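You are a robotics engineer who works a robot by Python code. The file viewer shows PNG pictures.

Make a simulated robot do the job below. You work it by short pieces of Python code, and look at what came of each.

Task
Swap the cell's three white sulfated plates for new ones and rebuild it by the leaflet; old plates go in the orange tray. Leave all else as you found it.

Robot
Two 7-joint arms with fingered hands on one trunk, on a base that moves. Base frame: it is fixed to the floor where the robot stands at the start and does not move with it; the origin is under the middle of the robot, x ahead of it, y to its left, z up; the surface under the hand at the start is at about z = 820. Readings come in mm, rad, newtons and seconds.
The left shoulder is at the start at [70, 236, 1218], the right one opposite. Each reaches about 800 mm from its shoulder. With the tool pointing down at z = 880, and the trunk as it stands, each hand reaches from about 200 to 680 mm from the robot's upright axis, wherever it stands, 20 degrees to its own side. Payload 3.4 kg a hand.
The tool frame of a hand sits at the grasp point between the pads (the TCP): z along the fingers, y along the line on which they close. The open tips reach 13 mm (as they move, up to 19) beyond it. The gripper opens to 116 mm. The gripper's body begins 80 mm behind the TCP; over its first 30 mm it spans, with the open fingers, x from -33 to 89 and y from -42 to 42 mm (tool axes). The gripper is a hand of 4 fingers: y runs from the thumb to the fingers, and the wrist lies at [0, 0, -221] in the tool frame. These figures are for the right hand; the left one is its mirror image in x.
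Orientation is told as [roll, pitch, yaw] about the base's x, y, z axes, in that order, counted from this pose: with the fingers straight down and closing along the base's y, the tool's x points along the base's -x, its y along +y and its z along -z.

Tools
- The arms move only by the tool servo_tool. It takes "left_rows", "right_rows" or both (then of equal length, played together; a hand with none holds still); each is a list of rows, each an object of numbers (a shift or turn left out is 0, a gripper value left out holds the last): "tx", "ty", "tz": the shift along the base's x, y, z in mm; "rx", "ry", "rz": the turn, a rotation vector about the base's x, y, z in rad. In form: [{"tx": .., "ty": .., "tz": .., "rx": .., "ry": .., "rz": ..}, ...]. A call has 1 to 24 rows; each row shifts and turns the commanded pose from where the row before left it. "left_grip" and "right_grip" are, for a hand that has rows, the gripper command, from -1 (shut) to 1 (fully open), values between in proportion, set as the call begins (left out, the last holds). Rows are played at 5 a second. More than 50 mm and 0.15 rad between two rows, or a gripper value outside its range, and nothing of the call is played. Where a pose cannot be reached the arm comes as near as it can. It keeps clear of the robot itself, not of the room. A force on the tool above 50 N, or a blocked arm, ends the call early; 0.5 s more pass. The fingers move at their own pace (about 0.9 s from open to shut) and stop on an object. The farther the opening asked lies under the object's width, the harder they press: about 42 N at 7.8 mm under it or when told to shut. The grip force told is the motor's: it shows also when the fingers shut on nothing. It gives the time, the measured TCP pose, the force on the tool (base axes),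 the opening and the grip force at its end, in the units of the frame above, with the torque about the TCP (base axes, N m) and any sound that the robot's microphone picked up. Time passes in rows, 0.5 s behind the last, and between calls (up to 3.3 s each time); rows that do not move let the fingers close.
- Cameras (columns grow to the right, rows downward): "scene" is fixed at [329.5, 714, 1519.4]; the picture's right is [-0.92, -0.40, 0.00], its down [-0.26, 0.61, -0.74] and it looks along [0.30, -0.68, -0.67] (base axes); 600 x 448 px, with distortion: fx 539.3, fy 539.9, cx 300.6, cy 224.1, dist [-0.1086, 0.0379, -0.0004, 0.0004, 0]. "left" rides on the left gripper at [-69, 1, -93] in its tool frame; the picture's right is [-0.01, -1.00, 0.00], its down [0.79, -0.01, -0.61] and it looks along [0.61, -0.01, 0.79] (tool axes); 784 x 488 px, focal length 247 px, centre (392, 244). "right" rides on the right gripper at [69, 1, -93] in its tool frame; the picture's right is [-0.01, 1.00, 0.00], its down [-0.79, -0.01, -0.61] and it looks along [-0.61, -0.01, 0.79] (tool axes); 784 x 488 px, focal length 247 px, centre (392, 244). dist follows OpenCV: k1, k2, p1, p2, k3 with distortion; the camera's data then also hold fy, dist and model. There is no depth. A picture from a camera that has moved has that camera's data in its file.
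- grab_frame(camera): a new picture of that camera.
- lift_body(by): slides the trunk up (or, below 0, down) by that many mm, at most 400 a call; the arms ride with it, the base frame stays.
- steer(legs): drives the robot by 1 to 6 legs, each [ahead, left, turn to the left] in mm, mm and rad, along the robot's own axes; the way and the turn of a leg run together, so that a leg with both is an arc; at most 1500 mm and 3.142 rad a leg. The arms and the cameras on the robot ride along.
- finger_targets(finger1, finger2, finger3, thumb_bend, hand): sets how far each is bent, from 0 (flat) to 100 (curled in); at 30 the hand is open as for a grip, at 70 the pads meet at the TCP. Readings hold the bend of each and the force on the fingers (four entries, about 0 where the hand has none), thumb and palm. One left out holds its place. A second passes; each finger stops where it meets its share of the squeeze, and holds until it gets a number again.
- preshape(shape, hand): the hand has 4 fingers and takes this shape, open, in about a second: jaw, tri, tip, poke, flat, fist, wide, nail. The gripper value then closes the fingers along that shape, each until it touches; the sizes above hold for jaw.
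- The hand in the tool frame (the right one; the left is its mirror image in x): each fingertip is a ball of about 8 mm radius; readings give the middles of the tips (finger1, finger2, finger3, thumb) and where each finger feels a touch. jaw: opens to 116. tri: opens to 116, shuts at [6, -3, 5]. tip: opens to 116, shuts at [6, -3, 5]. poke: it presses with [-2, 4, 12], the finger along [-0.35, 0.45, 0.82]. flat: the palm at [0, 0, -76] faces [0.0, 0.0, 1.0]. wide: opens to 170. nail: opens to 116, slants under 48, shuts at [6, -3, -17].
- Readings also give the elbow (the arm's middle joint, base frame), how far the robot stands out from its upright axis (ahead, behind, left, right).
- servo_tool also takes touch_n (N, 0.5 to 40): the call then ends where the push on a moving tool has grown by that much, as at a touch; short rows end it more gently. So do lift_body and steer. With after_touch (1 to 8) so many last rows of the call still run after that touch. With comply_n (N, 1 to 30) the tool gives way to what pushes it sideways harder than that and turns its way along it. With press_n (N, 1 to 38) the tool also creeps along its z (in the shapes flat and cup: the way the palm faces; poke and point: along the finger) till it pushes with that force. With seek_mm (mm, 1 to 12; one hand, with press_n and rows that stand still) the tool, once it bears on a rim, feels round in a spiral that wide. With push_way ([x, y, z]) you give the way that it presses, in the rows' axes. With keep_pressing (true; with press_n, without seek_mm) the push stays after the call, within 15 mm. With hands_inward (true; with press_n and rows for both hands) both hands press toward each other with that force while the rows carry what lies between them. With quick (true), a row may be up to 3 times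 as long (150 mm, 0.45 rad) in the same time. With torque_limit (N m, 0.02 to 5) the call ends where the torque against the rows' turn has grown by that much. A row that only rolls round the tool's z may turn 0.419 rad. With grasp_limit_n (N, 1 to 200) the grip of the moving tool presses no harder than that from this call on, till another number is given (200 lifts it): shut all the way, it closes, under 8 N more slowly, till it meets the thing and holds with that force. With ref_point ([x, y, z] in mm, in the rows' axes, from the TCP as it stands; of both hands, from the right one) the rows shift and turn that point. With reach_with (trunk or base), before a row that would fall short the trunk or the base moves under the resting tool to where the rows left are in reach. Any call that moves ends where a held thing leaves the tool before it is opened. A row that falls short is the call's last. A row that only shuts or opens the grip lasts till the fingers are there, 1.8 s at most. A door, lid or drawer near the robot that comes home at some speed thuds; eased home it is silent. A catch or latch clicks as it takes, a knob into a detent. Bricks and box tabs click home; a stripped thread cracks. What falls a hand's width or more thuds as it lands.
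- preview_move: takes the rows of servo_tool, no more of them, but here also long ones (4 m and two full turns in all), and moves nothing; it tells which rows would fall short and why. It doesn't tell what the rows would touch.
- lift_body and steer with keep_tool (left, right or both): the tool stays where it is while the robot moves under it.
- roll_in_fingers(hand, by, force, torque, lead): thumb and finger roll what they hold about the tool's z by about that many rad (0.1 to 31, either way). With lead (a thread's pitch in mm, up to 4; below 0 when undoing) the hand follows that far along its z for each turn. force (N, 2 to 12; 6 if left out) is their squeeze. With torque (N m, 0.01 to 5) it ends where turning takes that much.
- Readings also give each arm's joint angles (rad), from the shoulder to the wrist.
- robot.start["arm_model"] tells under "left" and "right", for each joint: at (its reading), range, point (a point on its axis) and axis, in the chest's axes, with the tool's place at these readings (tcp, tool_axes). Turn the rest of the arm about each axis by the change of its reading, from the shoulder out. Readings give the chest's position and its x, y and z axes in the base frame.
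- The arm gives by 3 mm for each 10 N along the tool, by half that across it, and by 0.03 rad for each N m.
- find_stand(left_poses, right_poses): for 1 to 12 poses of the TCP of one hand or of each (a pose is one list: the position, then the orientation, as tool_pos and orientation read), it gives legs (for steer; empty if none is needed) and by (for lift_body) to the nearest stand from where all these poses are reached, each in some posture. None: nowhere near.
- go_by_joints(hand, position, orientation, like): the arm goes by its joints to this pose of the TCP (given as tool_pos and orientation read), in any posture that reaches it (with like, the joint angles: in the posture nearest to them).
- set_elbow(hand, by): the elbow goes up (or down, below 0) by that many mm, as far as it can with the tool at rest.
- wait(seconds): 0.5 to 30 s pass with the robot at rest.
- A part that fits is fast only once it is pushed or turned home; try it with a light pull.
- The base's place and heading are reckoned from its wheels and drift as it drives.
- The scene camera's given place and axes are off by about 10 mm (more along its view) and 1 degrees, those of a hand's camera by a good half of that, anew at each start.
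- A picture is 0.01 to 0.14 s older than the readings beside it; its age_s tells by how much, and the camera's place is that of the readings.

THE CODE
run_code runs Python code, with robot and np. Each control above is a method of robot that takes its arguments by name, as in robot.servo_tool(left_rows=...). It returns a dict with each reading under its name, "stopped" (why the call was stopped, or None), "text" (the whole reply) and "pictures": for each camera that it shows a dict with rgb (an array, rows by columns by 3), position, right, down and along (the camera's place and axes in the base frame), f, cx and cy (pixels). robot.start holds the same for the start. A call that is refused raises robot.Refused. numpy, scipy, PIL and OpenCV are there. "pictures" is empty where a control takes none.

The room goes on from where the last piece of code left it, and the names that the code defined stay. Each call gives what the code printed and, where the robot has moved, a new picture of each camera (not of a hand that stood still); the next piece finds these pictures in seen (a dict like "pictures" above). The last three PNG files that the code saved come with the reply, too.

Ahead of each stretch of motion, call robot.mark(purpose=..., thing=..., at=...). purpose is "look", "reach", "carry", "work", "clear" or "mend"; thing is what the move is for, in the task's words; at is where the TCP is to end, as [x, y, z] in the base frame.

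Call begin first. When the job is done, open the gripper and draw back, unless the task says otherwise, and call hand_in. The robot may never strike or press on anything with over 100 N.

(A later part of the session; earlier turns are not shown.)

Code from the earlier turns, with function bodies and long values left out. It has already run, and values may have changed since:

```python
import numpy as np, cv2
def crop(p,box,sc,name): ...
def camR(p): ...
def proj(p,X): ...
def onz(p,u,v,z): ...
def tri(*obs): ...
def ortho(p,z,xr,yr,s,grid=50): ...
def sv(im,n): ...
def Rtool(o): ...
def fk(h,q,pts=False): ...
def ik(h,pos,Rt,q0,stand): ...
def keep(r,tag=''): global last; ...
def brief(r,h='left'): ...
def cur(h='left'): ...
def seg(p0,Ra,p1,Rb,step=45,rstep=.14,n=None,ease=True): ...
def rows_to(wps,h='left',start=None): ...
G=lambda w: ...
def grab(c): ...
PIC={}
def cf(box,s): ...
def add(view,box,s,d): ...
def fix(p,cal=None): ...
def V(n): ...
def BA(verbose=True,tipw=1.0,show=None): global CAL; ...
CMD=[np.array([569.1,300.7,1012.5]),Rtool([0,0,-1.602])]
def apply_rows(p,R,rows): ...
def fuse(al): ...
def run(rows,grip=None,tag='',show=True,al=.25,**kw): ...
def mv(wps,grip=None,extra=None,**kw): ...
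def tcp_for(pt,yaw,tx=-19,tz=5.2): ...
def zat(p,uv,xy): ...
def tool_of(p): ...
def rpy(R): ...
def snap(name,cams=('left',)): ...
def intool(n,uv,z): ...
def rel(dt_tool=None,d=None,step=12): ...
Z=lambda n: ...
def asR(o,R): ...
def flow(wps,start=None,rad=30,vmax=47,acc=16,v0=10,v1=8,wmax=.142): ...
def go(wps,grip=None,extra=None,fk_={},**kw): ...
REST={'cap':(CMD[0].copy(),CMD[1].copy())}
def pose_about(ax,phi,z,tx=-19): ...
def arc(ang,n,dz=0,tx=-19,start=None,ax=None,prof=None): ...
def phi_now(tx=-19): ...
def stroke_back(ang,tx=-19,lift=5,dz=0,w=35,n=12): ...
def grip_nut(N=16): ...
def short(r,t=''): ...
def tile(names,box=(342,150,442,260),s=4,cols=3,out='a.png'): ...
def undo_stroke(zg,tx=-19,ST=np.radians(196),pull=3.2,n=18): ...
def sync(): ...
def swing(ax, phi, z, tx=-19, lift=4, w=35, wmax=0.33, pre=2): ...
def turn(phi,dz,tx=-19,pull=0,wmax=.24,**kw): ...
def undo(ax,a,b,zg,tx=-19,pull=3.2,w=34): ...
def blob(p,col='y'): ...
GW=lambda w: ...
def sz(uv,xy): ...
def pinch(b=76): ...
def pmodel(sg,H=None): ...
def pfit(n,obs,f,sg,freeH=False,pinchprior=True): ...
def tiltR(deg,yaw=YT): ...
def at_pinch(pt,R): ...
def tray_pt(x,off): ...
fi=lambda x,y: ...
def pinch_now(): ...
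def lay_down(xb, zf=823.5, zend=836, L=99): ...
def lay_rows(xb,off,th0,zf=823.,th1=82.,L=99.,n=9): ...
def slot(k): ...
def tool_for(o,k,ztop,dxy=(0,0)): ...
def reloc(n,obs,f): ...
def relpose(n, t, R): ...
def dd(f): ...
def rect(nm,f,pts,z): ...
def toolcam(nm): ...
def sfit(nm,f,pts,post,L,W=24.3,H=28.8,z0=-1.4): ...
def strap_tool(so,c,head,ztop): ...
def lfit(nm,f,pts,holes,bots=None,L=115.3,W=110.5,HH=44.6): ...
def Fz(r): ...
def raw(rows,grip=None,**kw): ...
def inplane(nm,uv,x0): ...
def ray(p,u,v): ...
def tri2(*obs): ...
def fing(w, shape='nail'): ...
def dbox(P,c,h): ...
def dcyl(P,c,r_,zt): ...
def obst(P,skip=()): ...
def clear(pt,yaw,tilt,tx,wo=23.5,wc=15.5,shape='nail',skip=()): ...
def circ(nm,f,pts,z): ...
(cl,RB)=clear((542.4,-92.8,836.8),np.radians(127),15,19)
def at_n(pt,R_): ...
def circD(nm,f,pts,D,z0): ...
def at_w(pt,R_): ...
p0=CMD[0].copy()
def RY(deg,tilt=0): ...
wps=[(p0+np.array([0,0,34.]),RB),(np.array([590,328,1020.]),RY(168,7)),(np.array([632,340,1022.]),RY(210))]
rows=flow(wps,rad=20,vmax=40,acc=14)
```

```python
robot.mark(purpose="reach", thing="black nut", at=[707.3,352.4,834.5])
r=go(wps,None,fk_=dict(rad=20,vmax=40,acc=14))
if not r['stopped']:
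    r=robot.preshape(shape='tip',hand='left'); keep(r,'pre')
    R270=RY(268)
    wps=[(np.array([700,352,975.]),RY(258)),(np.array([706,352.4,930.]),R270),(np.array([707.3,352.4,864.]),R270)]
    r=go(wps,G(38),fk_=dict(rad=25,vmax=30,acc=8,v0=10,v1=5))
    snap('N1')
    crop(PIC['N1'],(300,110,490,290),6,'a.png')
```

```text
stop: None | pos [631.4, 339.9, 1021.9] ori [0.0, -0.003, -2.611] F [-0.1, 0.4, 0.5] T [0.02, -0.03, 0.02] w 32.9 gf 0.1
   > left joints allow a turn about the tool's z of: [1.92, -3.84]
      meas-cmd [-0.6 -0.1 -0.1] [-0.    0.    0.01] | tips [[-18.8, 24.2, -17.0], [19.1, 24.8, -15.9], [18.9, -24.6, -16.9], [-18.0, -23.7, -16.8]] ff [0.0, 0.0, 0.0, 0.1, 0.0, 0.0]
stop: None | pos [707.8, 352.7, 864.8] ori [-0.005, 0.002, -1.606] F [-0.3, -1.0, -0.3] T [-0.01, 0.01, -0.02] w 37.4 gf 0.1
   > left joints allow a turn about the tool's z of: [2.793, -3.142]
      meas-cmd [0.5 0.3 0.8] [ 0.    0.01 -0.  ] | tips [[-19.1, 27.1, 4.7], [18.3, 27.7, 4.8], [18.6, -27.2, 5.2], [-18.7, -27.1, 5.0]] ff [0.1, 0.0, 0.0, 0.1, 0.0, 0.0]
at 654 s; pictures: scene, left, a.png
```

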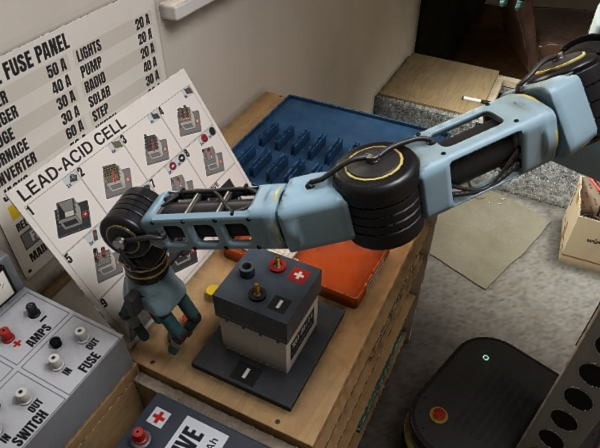

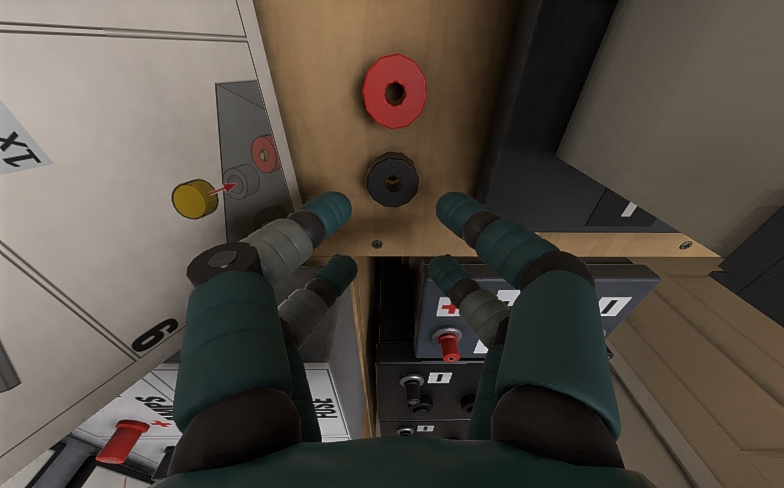

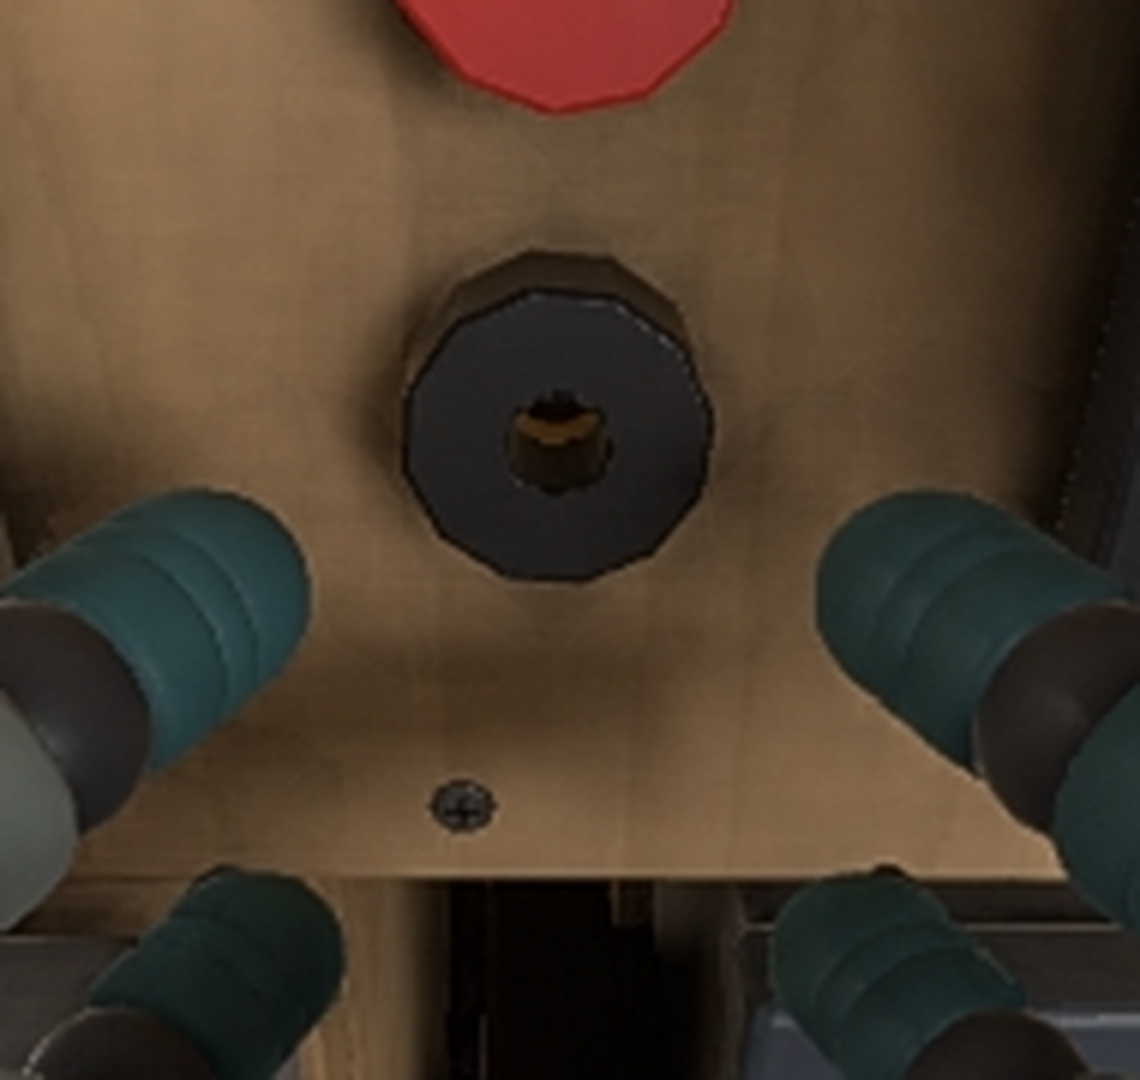

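```python
f_=cf((300,110),6)
pts_=[(402,440),(715,425),(565,290),(550,583),(450,330),(665,530),(672,325),(445,540)]
cb=circ('N1',f_,pts_,834.0)
cb2=circD('N1',f_,pts_,27.6,834.0)
crop(PIC['N1'],(345,40,445,140),9,'a.png')
# reference: how the nut sat when held
for nm in ('bn3','n7','bn1'):
    crop(PIC[nm],(345,165,445,255),6,nm+'.png')
tile(['bn3','n7','bn1'],(345,160,445,250),5,3,'b.png')
```

```text
circle [704.73 334.51 834.  ] D 27.4 tool [-19.09   0.3   31.08] res 0.67
 circle [704.73 334.91 833.1 ] D 27.6 tool [-18.69   0.3   31.98] res 0.67
at 654 s; pictures: n7.png, bn1.png, b.png
```

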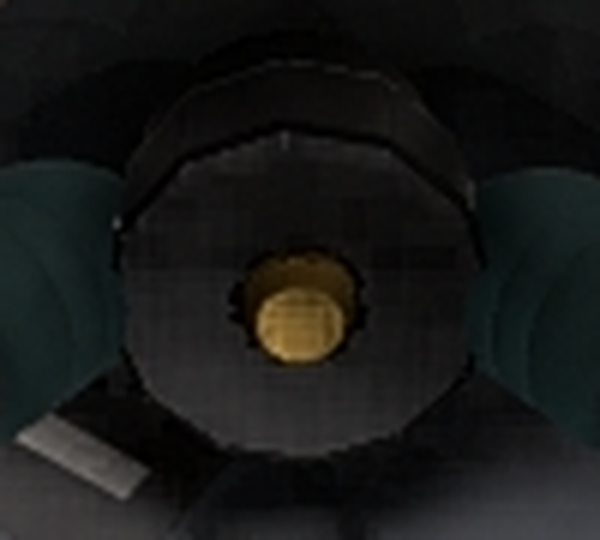

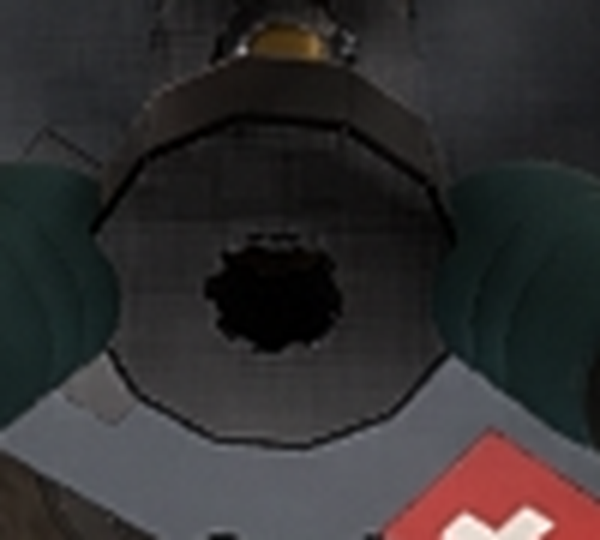

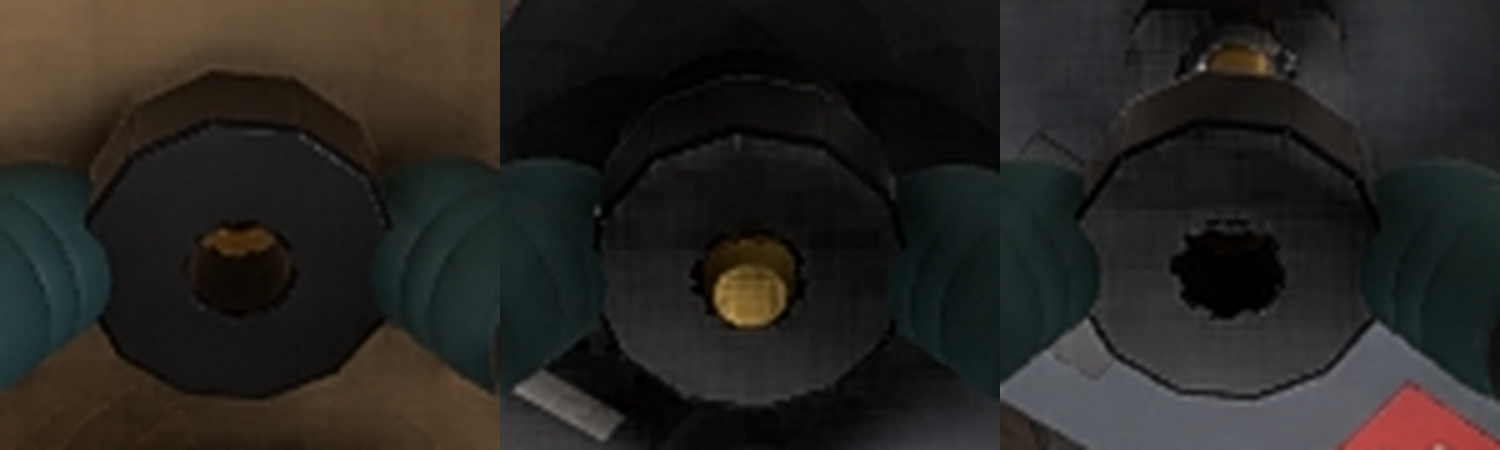

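```python
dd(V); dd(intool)
snap('N1b')
for nm in ('N1','N1b'):
    p_=PIC[nm]; print({k:(np.round(v,3) if k in('position','along') else v) for k,v in p_.items() if k in ('position','along','age_s')}, [k for k in p_.keys()])
cb=circ('N1b',f_,pts_,834.0)
crop(PIC['N1b'],(300,110,490,290),6,'a.png')
print(cur())
```

```text
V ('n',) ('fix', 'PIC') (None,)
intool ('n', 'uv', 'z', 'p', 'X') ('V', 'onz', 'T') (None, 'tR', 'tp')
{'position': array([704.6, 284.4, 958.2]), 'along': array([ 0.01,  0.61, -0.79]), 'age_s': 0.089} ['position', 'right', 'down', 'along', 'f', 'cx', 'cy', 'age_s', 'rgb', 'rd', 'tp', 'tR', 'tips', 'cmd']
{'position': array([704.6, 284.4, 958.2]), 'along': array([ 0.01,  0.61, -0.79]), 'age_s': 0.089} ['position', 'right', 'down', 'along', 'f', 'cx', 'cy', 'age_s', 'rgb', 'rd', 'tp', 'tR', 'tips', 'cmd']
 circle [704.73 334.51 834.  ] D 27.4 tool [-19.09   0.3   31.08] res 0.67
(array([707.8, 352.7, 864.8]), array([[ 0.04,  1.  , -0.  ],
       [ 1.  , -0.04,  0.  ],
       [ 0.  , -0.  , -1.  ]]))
at 654 s; pictures: a.png
```

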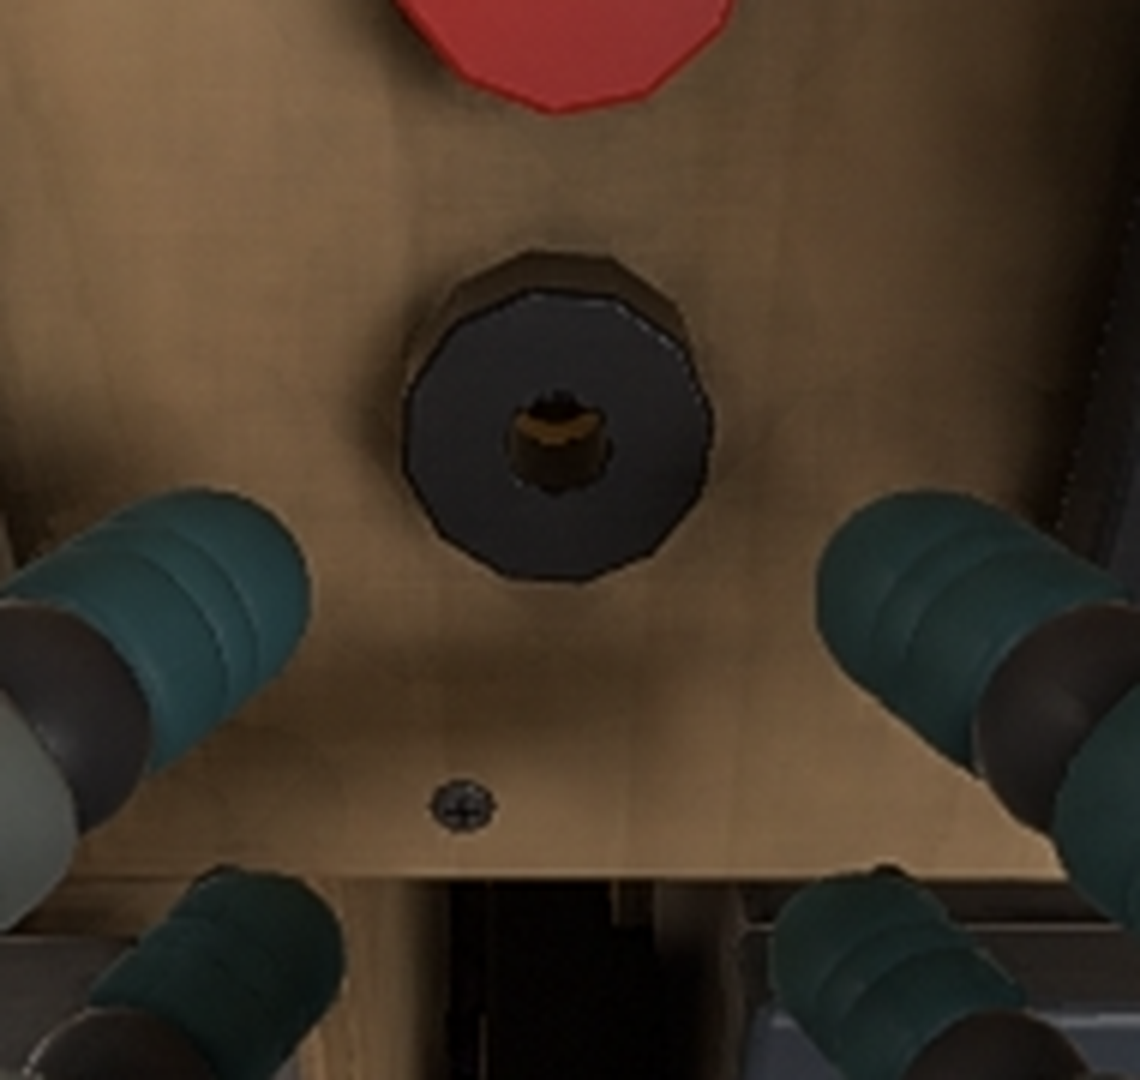

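```python
r=run([dict(tz=-5)]*5+[dict(tz=-2.5),dict(tz=-1.5)],None,touch_n=2.0)
snap('N2')
crop(PIC['N2'],(335,155,455,265),8,'a.png')
print(CMD[0])
```

```text
stop: None | pos [708.0, 352.5, 835.6] ori [-0.005, 0.003, -1.606] F [0.1, -0.2, -0.1] T [0.01, -0.02, -0.01] w 37.4 gf 0.0
   > left joints allow a turn about the tool's z of: [2.618, -3.142]
      meas-cmd [0.6 0.  0.4] [ 0.  0. -0.] | tips [[-19.1, 27.1, 4.7], [18.3, 27.7, 4.8], [18.6, -27.2, 5.2], [-18.7, -27.1, 5.0]] ff [0.0, 0.0, 0.0, 0.1, 0.0, 0.0]
[707.57 352.48 835.3 ]
at 655 s; pictures: scene, left, a.png
```

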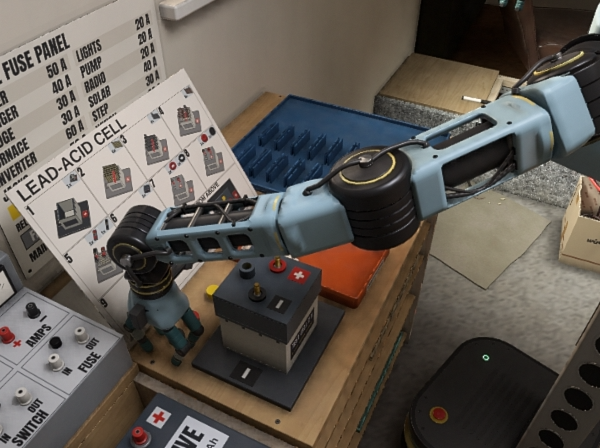

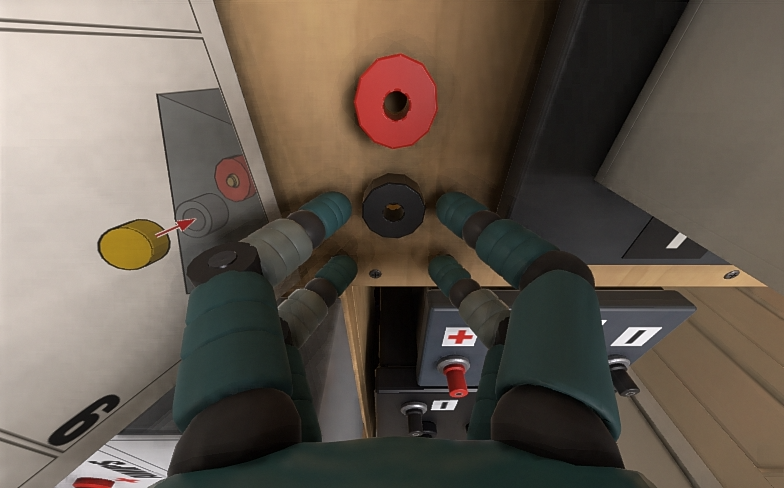

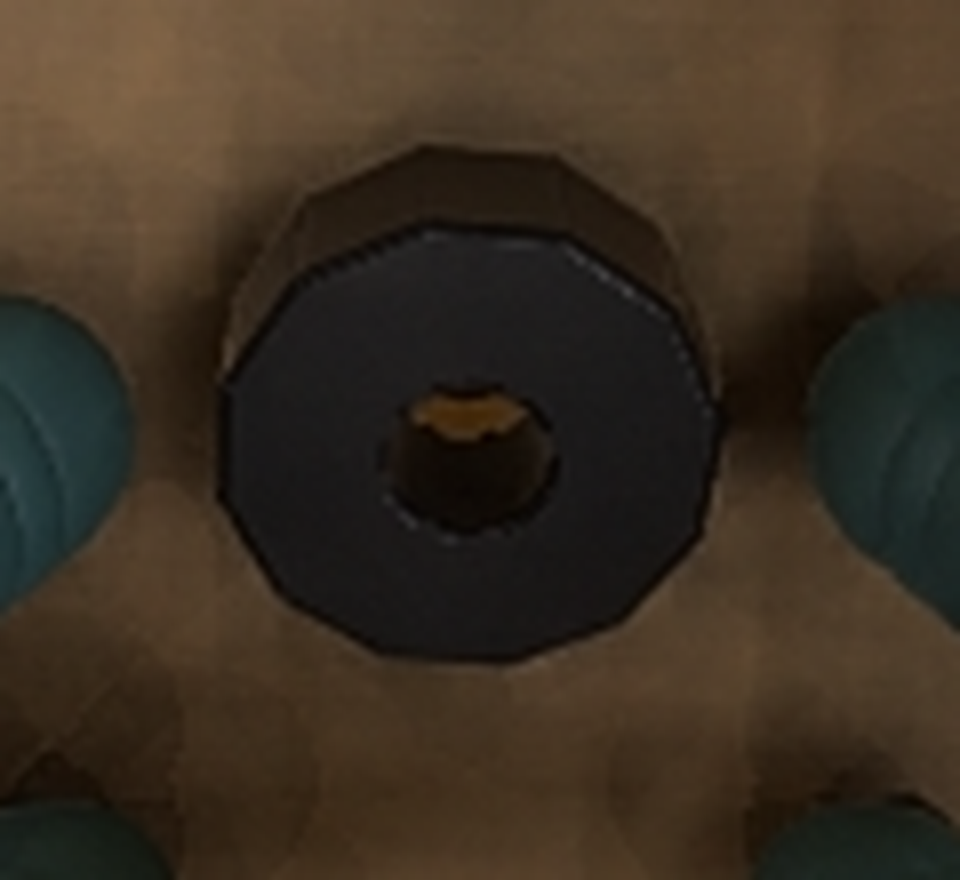

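```python
r=run([dict(tz=-0.8)]+Z(7),-1,grasp_limit_n=18)
snap('N3')
crop(PIC['N3'],(335,155,455,265),8,'a.png')
```

```text
stop: None | pos [707.5, 351.9, 835.0] ori [-0.005, 0.003, -1.606] F [0.1, 0.1, -0.7] T [0.01, 0.01, 0.01] w 14.1 gf 18.1
   > left joints allow a turn about the tool's z of: [2.618, -3.142]
      meas-cmd [-0.1 -0.6  0.5] [ 0.  0. -0.] | tips [[-18.7, 19.3, 3.5], [20.1, 4.6, 3.0], [19.4, -5.1, 3.7], [-18.5, -16.5, 3.1]] ff [17.5, 0.0, 0.0, 0.0, 17.5, 0.0]
at 658 s; pictures: scene, left, a.png
```

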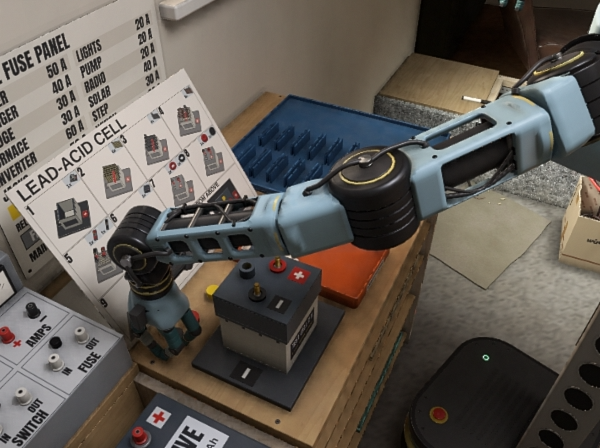

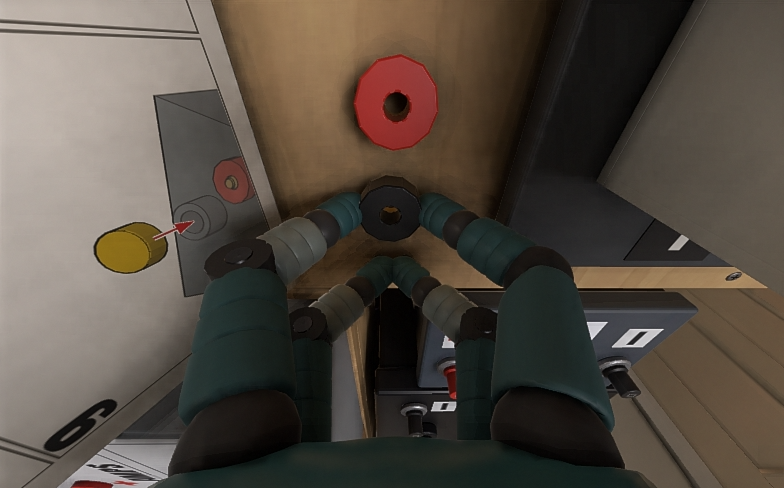

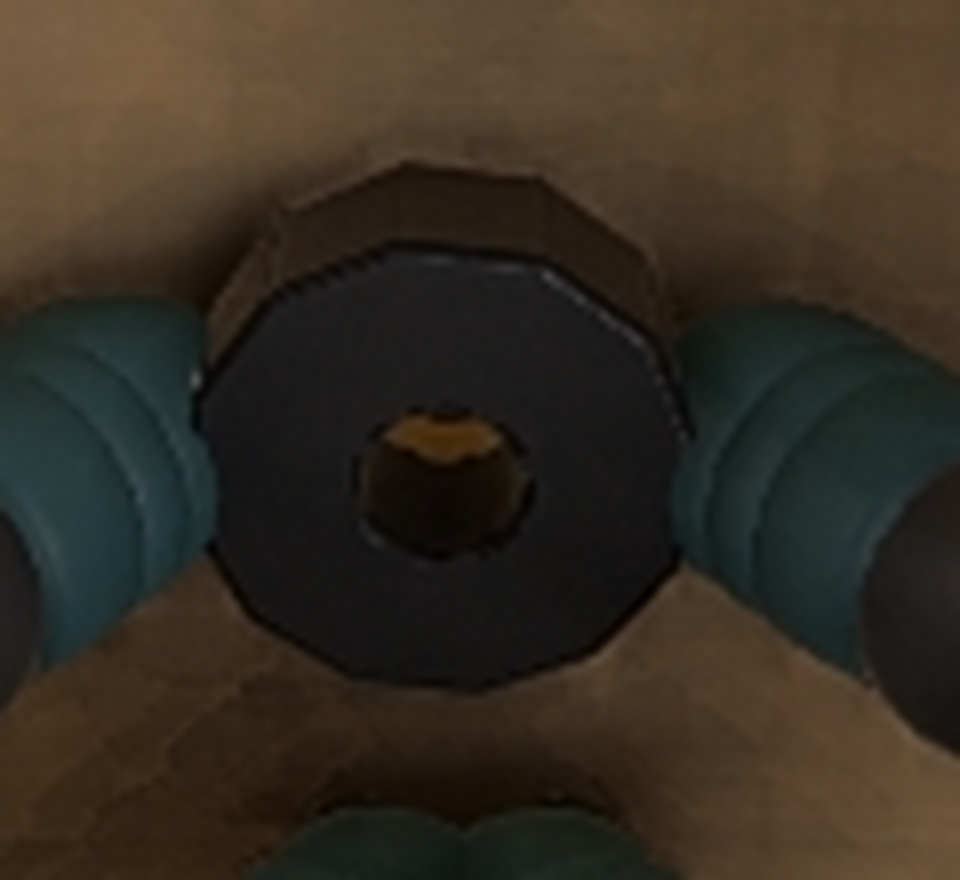

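```python
def ncirc(nm,f,pts,D):
    "circle of known diameter in a plane square to the tool's z: centre in the tool frame"
    p_=V(nm); best=None
    from scipy.optimize import least_squares
    Rt=p_['tR']; tp=p_['tp']
    def P(z):
        out=[]
        for q in pts:
            a=intool(nm,f(*q),900.)[1]; b=intool(nm,f(*q),800.)[1]
            t=(z-a[2])/(b[2]-a[2]); out.append(a+t*(b-a))
        return np.array(out)
    s_=least_squares(lambda x: np.linalg.norm(P(x[2])[:,:2]-x[:2],axis=1)-D/2,[0,0,0.])
    print(' tool',s_.x.round(2),'res',np.abs(s_.fun).max().round(2)); return s_.x
f_=cf((335,155),8)
verts=[(400,243),(548,265),(652,342),(680,560),(600,652),(475,690),(345,677),(245,612),(268,297),(195,405)]
NB=ncirc('N3',f_,verts,28.0)
verts2=[(425,223),(567,235),(678,312),(722,420),(700,535),(628,622),(508,660),(378,654),(272,592),(220,495),(225,380),(300,280)]
_=ncirc('N2',f_,verts2,28.0)
```

```text
tool [-17.97   1.5    0.41] res 0.24
 tool [-18.2    0.07   2.67] res 0.32
at 658 s; pictures: none, as the robot has not moved
```

```python
R395=RY(395)
tgt=np.array([569.7,301.1,1002.5])-R395@NB
print(tgt)
p0=CMD[0].copy()
wps=[(p0+np.array([-1,0,60.]),R270),(np.array([690,348,965.]),RY(278)),(np.array([645,332,1012.]),RY(315)),(np.array([580,300,1014.]),RY(375)),(tgt,R395)]
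rows=flow(wps,rad=25,vmax=40,acc=11,v0=9,v1=5)
print(len(rows)); print(robot.preview_move(left_rows=rows[:24])['text'][:300])
P_=p0.copy(); y_=268
for r_ in rows:
    P_=P_+[r_['tx'],r_['ty'],r_['tz']]; y_+=np.degrees(r_['rz']); print(P_.round(0),round(y_))
```

```text
[ 555.84  289.57 1002.91]
19
every row is in reach
left fingertips at the last pose, as now bent (base frame): [[560.0, 316.0, 999.0], [537.0, 283.0, 999.0], [543.0, 275.0, 999.0], [580.0, 288.0, 999.0]]
[707. 352. 849.] 268
[707. 352. 875.] 268
[703. 351. 911.] 270
[693. 349. 949.] 276
[683. 345. 971.] 283
[674. 342. 982.] 291
[664. 339. 992.] 299
[ 654.  335. 1001.] 307
[ 643.  331. 1008.] 315
[ 635.  327. 1011.] 324
[ 627.  323. 1012.] 332
[ 618.  319. 1013.] 340
[ 609.  314. 1013.] 348
[ 601.  310. 1013.] 356
[ 592.  306. 1014.] 364
[ 583.  302. 1013.] 372
[ 574.  297. 1011.] 380
[ 564.  293. 1007.] 388
[ 556.  290. 1003.] 395
at 658 s; pictures: scene
```

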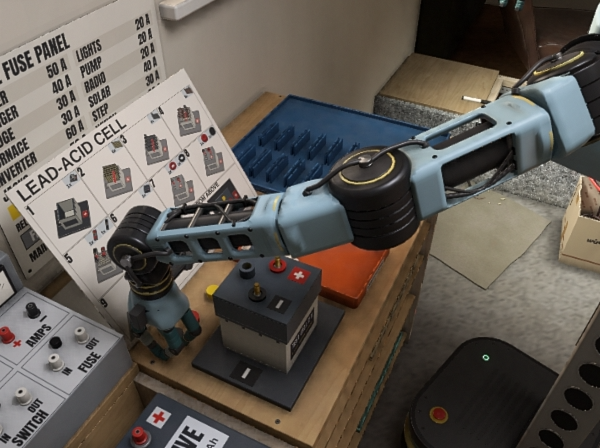

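```python
robot.mark(purpose="carry", thing="black nut", at=[float(tgt[0]),float(tgt[1]),985.0])
r=go(wps,None,fk_=dict(rad=25,vmax=40,acc=11,v0=9,v1=5))
snap('N4')
crop(PIC['N4'],(335,135,455,255),8,'a.png')
```

```text
stop: None | pos [556.5, 289.5, 1003.8] ori [0.001, -0.001, 0.616] F [0.3, 0.9, -0.4] T [0.01, -0.02, 0.0] w 13.6 gf 18.2
   > left joints allow a turn about the tool's z of: [5.411, -0.524]
      meas-cmd [ 0.7 -0.1  0.9] [ 0.   -0.    0.01] | tips [[-18.7, 19.3, 3.5], [20.1, 4.6, 3.0], [19.4, -5.1, 3.7], [-19.3, -16.3, 4.1]] ff [16.9, 0.0, 0.0, 0.0, 16.9, 0.0]
at 662 s; pictures: scene, left, a.png
```

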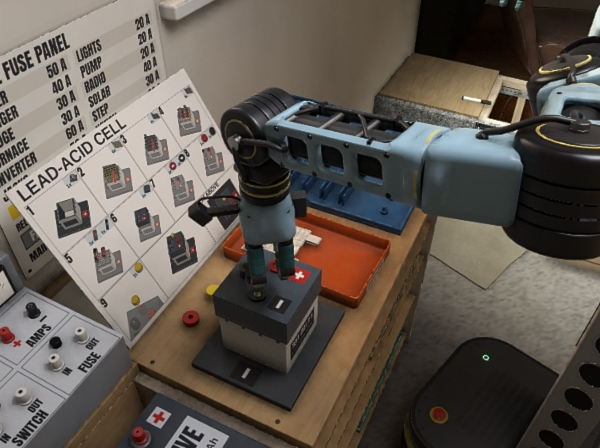

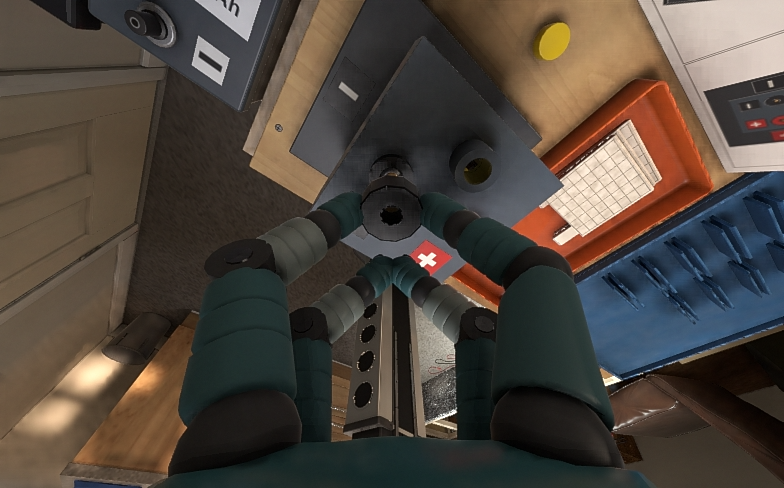

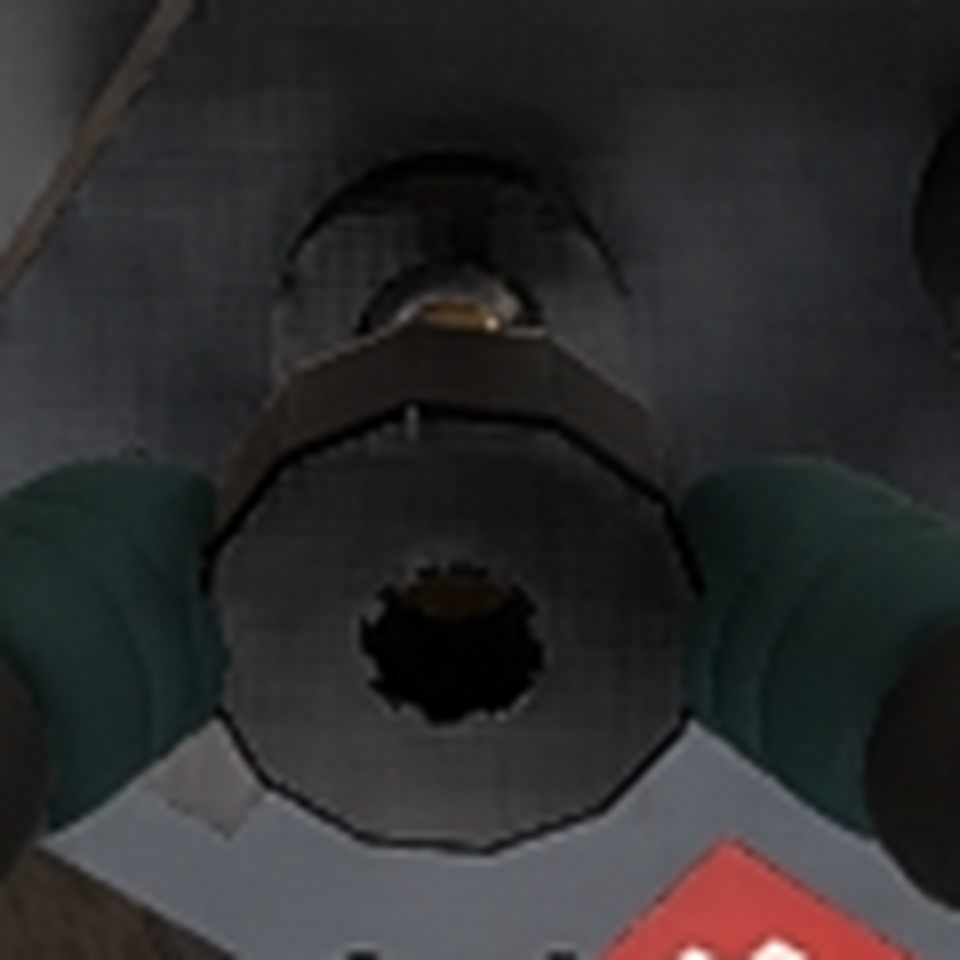

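```python
f_=cf((335,135),8)
verts=[(410,403),(557,420),(663,500),(692,715),(610,808),(485,852),(355,840),(255,778),(275,462),(205,565)]
NB=ncirc('N4',f_,verts,28.0)
print('washer'); w_=circ('N4',f_,[(452,178),(277,335),(640,335),(320,232),(590,232)],964.6)
w2=ncirc('N4',f_,[(452,178),(277,335),(640,335),(320,232),(590,232)],25.1)
print('brass edge',intool('N4',f_(455,305),967.0))
crop(PIC['N4'],(440,125,510,200),10,'a.png')
crop(PIC['N4'],(360,145,425,190),16,'b.png')
# reference from the removal
f2=cf((345,165),6)
print('ref'); _=ncirc('bn1',f2,[(235,115),(345,123),(428,185),(450,355),(388,415),(300,447),(205,438),(130,390),(138,160),(90,235)],28.0)
print(intool('bn1',f2(285,27),967.0))
```

```text
tool [-18.18   1.01   0.02] res 0.2
washer
 circle [568.54 300.49 964.6 ] D 25.56 tool [-17.41   0.65  39.99] res 0.18
 tool [-18.42   0.66  37.6 ] res 0.18
brass edge (array([572.49, 303.48, 967.  ]), array([-22.37,   0.83,  37.6 ]))
ref
 tool [-18.02   1.32   1.85] res 0.25
(array([572.49, 303.37, 967.  ]), array([-24.24,   0.5 ,  37.95]))
at 662 s; pictures: a.png, b.png
```

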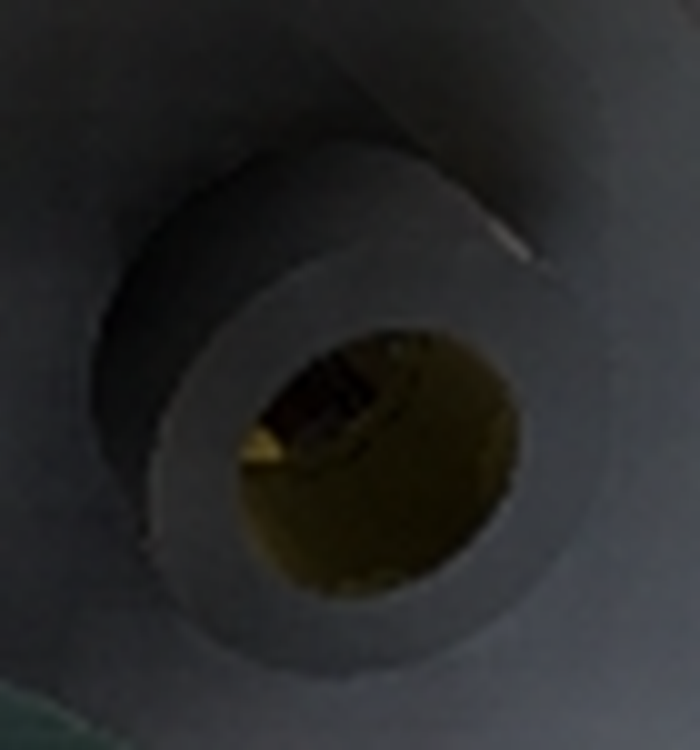

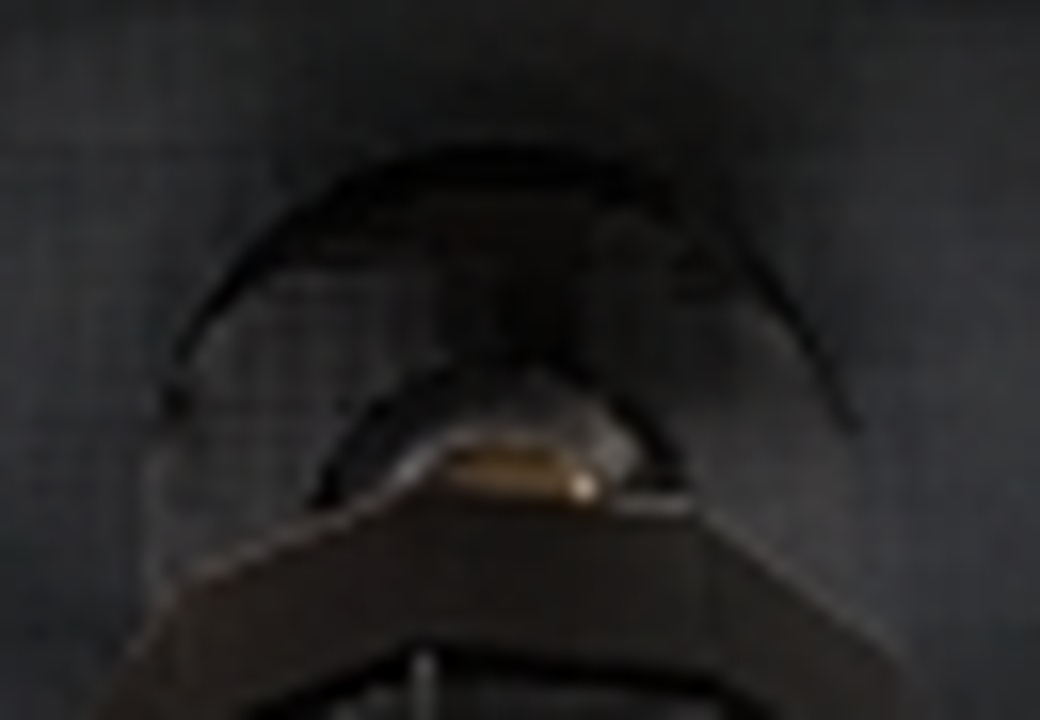

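```python
d_=R395@np.array([0.0,-0.3,0])
r=run([dict(tx=d_[0],ty=d_[1],tz=-4),dict(tz=-3)]+[dict(tz=-2)]*5+[dict(tz=-1)]*7,None,touch_n=3.0)
snap('N5')
crop(PIC['N5'],(335,135,455,255),8,'a.png')
print(CMD[0])
```

```text
stop: stopped in row 14 (left hand): the force on the tool changed by as much as was asked; the commanded pose now lies on the row's line, as far along as the tool got | pos [556.3, 289.0, 981.5] ori [0.002, -0.003, 0.617] F [-0.2, 1.5, 2.7] T [-0.01, -0.06, -0.01] w 13.6 gf 18.4
   > left joints allow a turn about the tool's z of: [5.411, -0.524]
   > stopped in row 14 (left hand): the force on the tool changed by as much as was asked; the commanded pose now lies on the row's line, as far along as the tool got
      meas-cmd [ 0.1 -0.3  2.4] [ 0.   -0.    0.01] | tips [[-18.7, 17.8, 4.5], [20.1, 4.6, 3.0], [19.4, -5.1, 3.7], [-19.3, -16.3, 4.1]] ff [17.9, 0.0, 0.0, 0.1, 17.0, 0.0]
[556.3 289.  981.5]
at 666 s; pictures: scene, left, a.png
```

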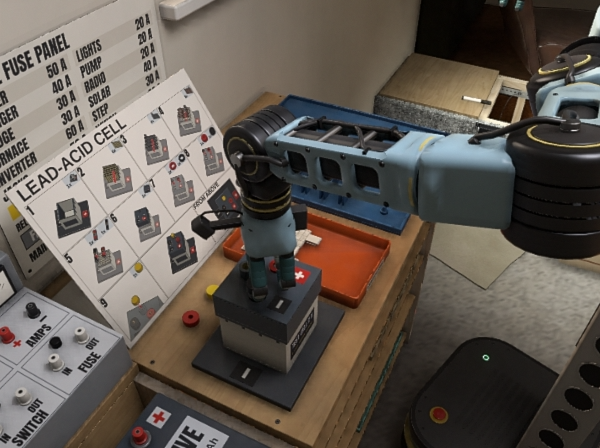

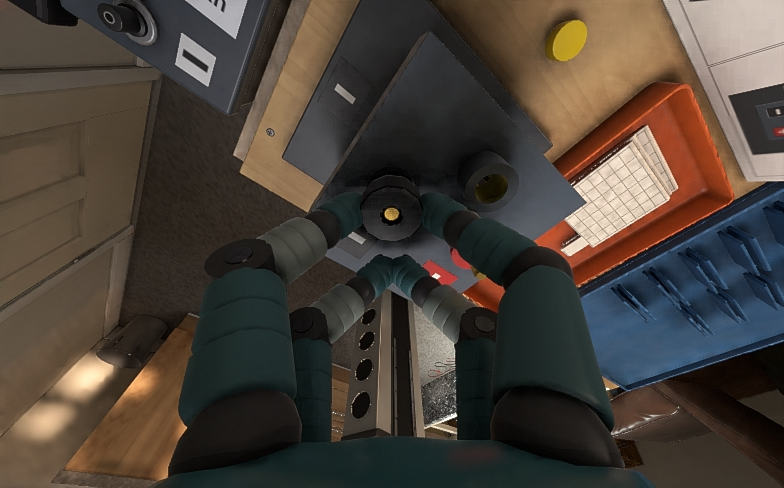

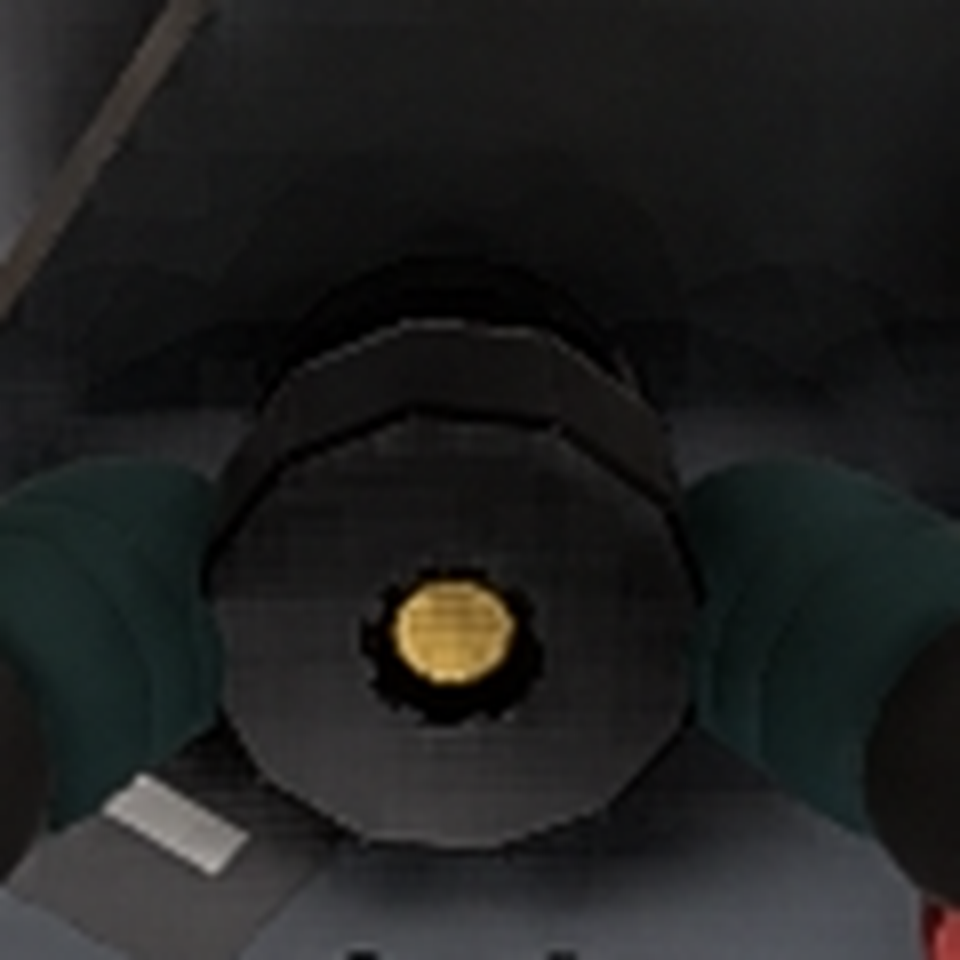

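```python
def spin_rows(ang,dz,ax,wmax=0.24,ramp=True,shift=(0,0)):
    a=np.radians(ang); n=max(1,int(np.ceil(abs(a)/wmax+(1.3 if ramp else 0))))
    w=np.ones(n)
    if ramp and n>=5: w[0]=w[-1]=0.5; w[1]=w[-2]=0.85
    w/=w.sum()
    v=CMD[0][:2]-np.array(ax[:2]); rows=[]
    for wi in w:
        c_,s_=np.cos(a*wi),np.sin(a*wi); v2=np.array([c_*v[0]-s_*v[1],s_*v[0]+c_*v[1]])
        d=v2-v; v=v2
        rows.append(dict(tx=float(d[0]+shift[0]*wi),ty=float(d[1]+shift[1]*wi),tz=float(dz*wi),rz=float(a*wi)))
    return rows
def phi_now(ax):
    v=CMD[0][:2]-np.array(ax[:2]); return np.degrees(np.arctan2(v[1],v[0]))
def yaw_now(): return np.degrees(rpy(CMD[1])[2])
def tz_axis(r,off):
    "torque about the nut's axis"
    p_,R_=cur(); a=R_@off; F=np.array(r['left_wrist_force']); return r['left_torque'][2]-(a[0]*F[1]-a[1]*F[0])/1000
def rep(r,t,off):
    print(t,'| stop:',(r['stopped'] or '')[:60],'| pos',r['left_tool_pos'],'yaw',round(np.degrees(r['left_orientation'][2]),1),'F',r['left_wrist_force'],'Tz',r['left_torque'][2],'Tax',round(tz_axis(r,off),3),'ff',r['left_finger forces'][:5],[l for l in r['text'].split('\n') if 'heard' in l or 'sound' in l])
AX=(CMD[0]+CMD[1]@NB)[:2]; print(AX,phi_now(AX),yaw_now())
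robot.mark(purpose="work", thing="black nut (screw it down)", at=[588,307,978])
rows=spin_rows(-199,-0.8,AX,wmax=0.2)
print(len(rows))
r=run(rows,None,quick=True,torque_limit=0.25,al=0,show=False); rep(r,'turn1',NB)
snap('N6')
crop(PIC['N6'],(335,135,455,255),8,'a.png')
```

```text
[570.54 300.34] -141.47862273418062 35.351495959571885
19
turn1 | stop:  | pos [587.7, 306.5, 982.6] yaw -163.9 F [1.3, 0.0, -0.5] Tz 0.02 Tax 0.012 ff [17.1, 0.0, 0.0, 0.1, 16.8] []
at 670 s; pictures: scene, left, a.png
```

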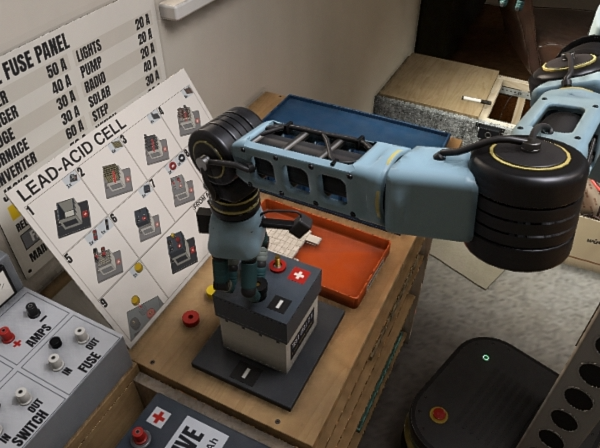

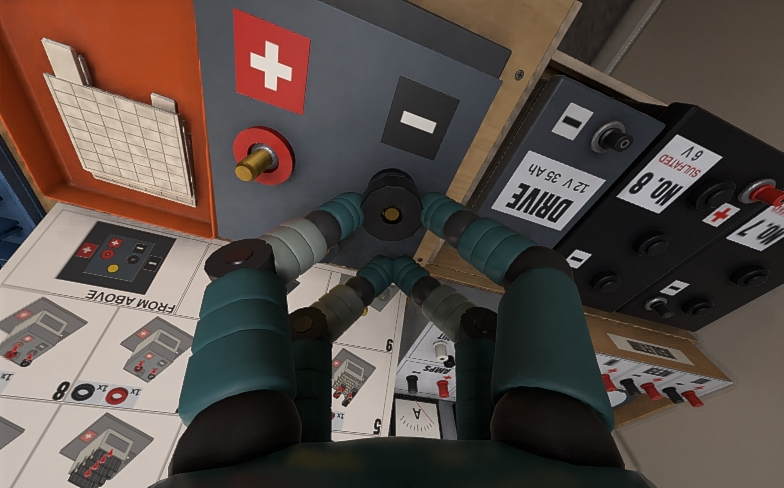

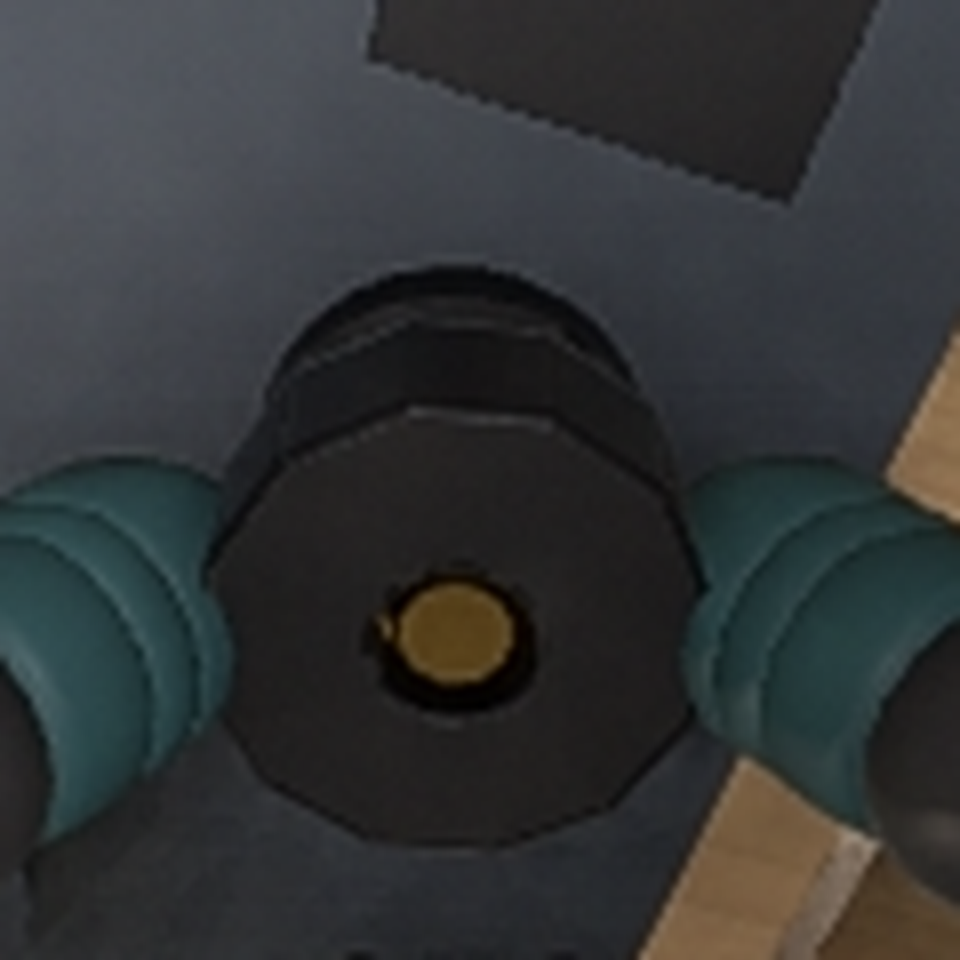

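```python
def back(ax,ang,dz,w=35,pre=2,shift=(0,0)):
    rows=spin_rows(ang,dz,ax,wmax=0.33,shift=shift)
    return run(Z(pre)+rows,G(w),quick=True,al=0,show=False)
def screw(ax,ang,dz,pre=1.5,wmax=0.22,tl=0.25):
    rows=spin_rows(ang,dz,ax,wmax=wmax)
    rows[0]['tz']-=pre*0.6; rows[1]['tz']-=pre*0.4
    return run(rows,None,quick=True,torque_limit=tl,al=0,show=False)
r=back(AX,199,0.3); rep(r,'back',NB); print(CMD[0],phi_now(AX))
snap('N7')
r=run(Z(7),-1,grasp_limit_n=18,al=0,show=False); rep(r,'grip',NB)
snap('N8')
tile(['N5','N6','N7','N8'],(352,165,432,250),7,2,'a.png')
```

```text
back | stop:  | pos [557.3, 289.8, 982.1] yaw 35.1 F [0.7, 0.6, -0.6] Tz -0.02 Tax -0.021 ff [0.1, 0.0, 0.0, 0.0, 0.1] []
[556.3 289.  981. ] -141.47862273418102
grip | stop:  | pos [557.4, 289.8, 981.6] yaw 34.9 F [-0.5, 0.7, 0.7] Tz -0.05 Tax -0.066 ff [12.7, 0.0, 0.0, 0.1, 12.2] []
at 676 s; pictures: scene, left, a.png
```

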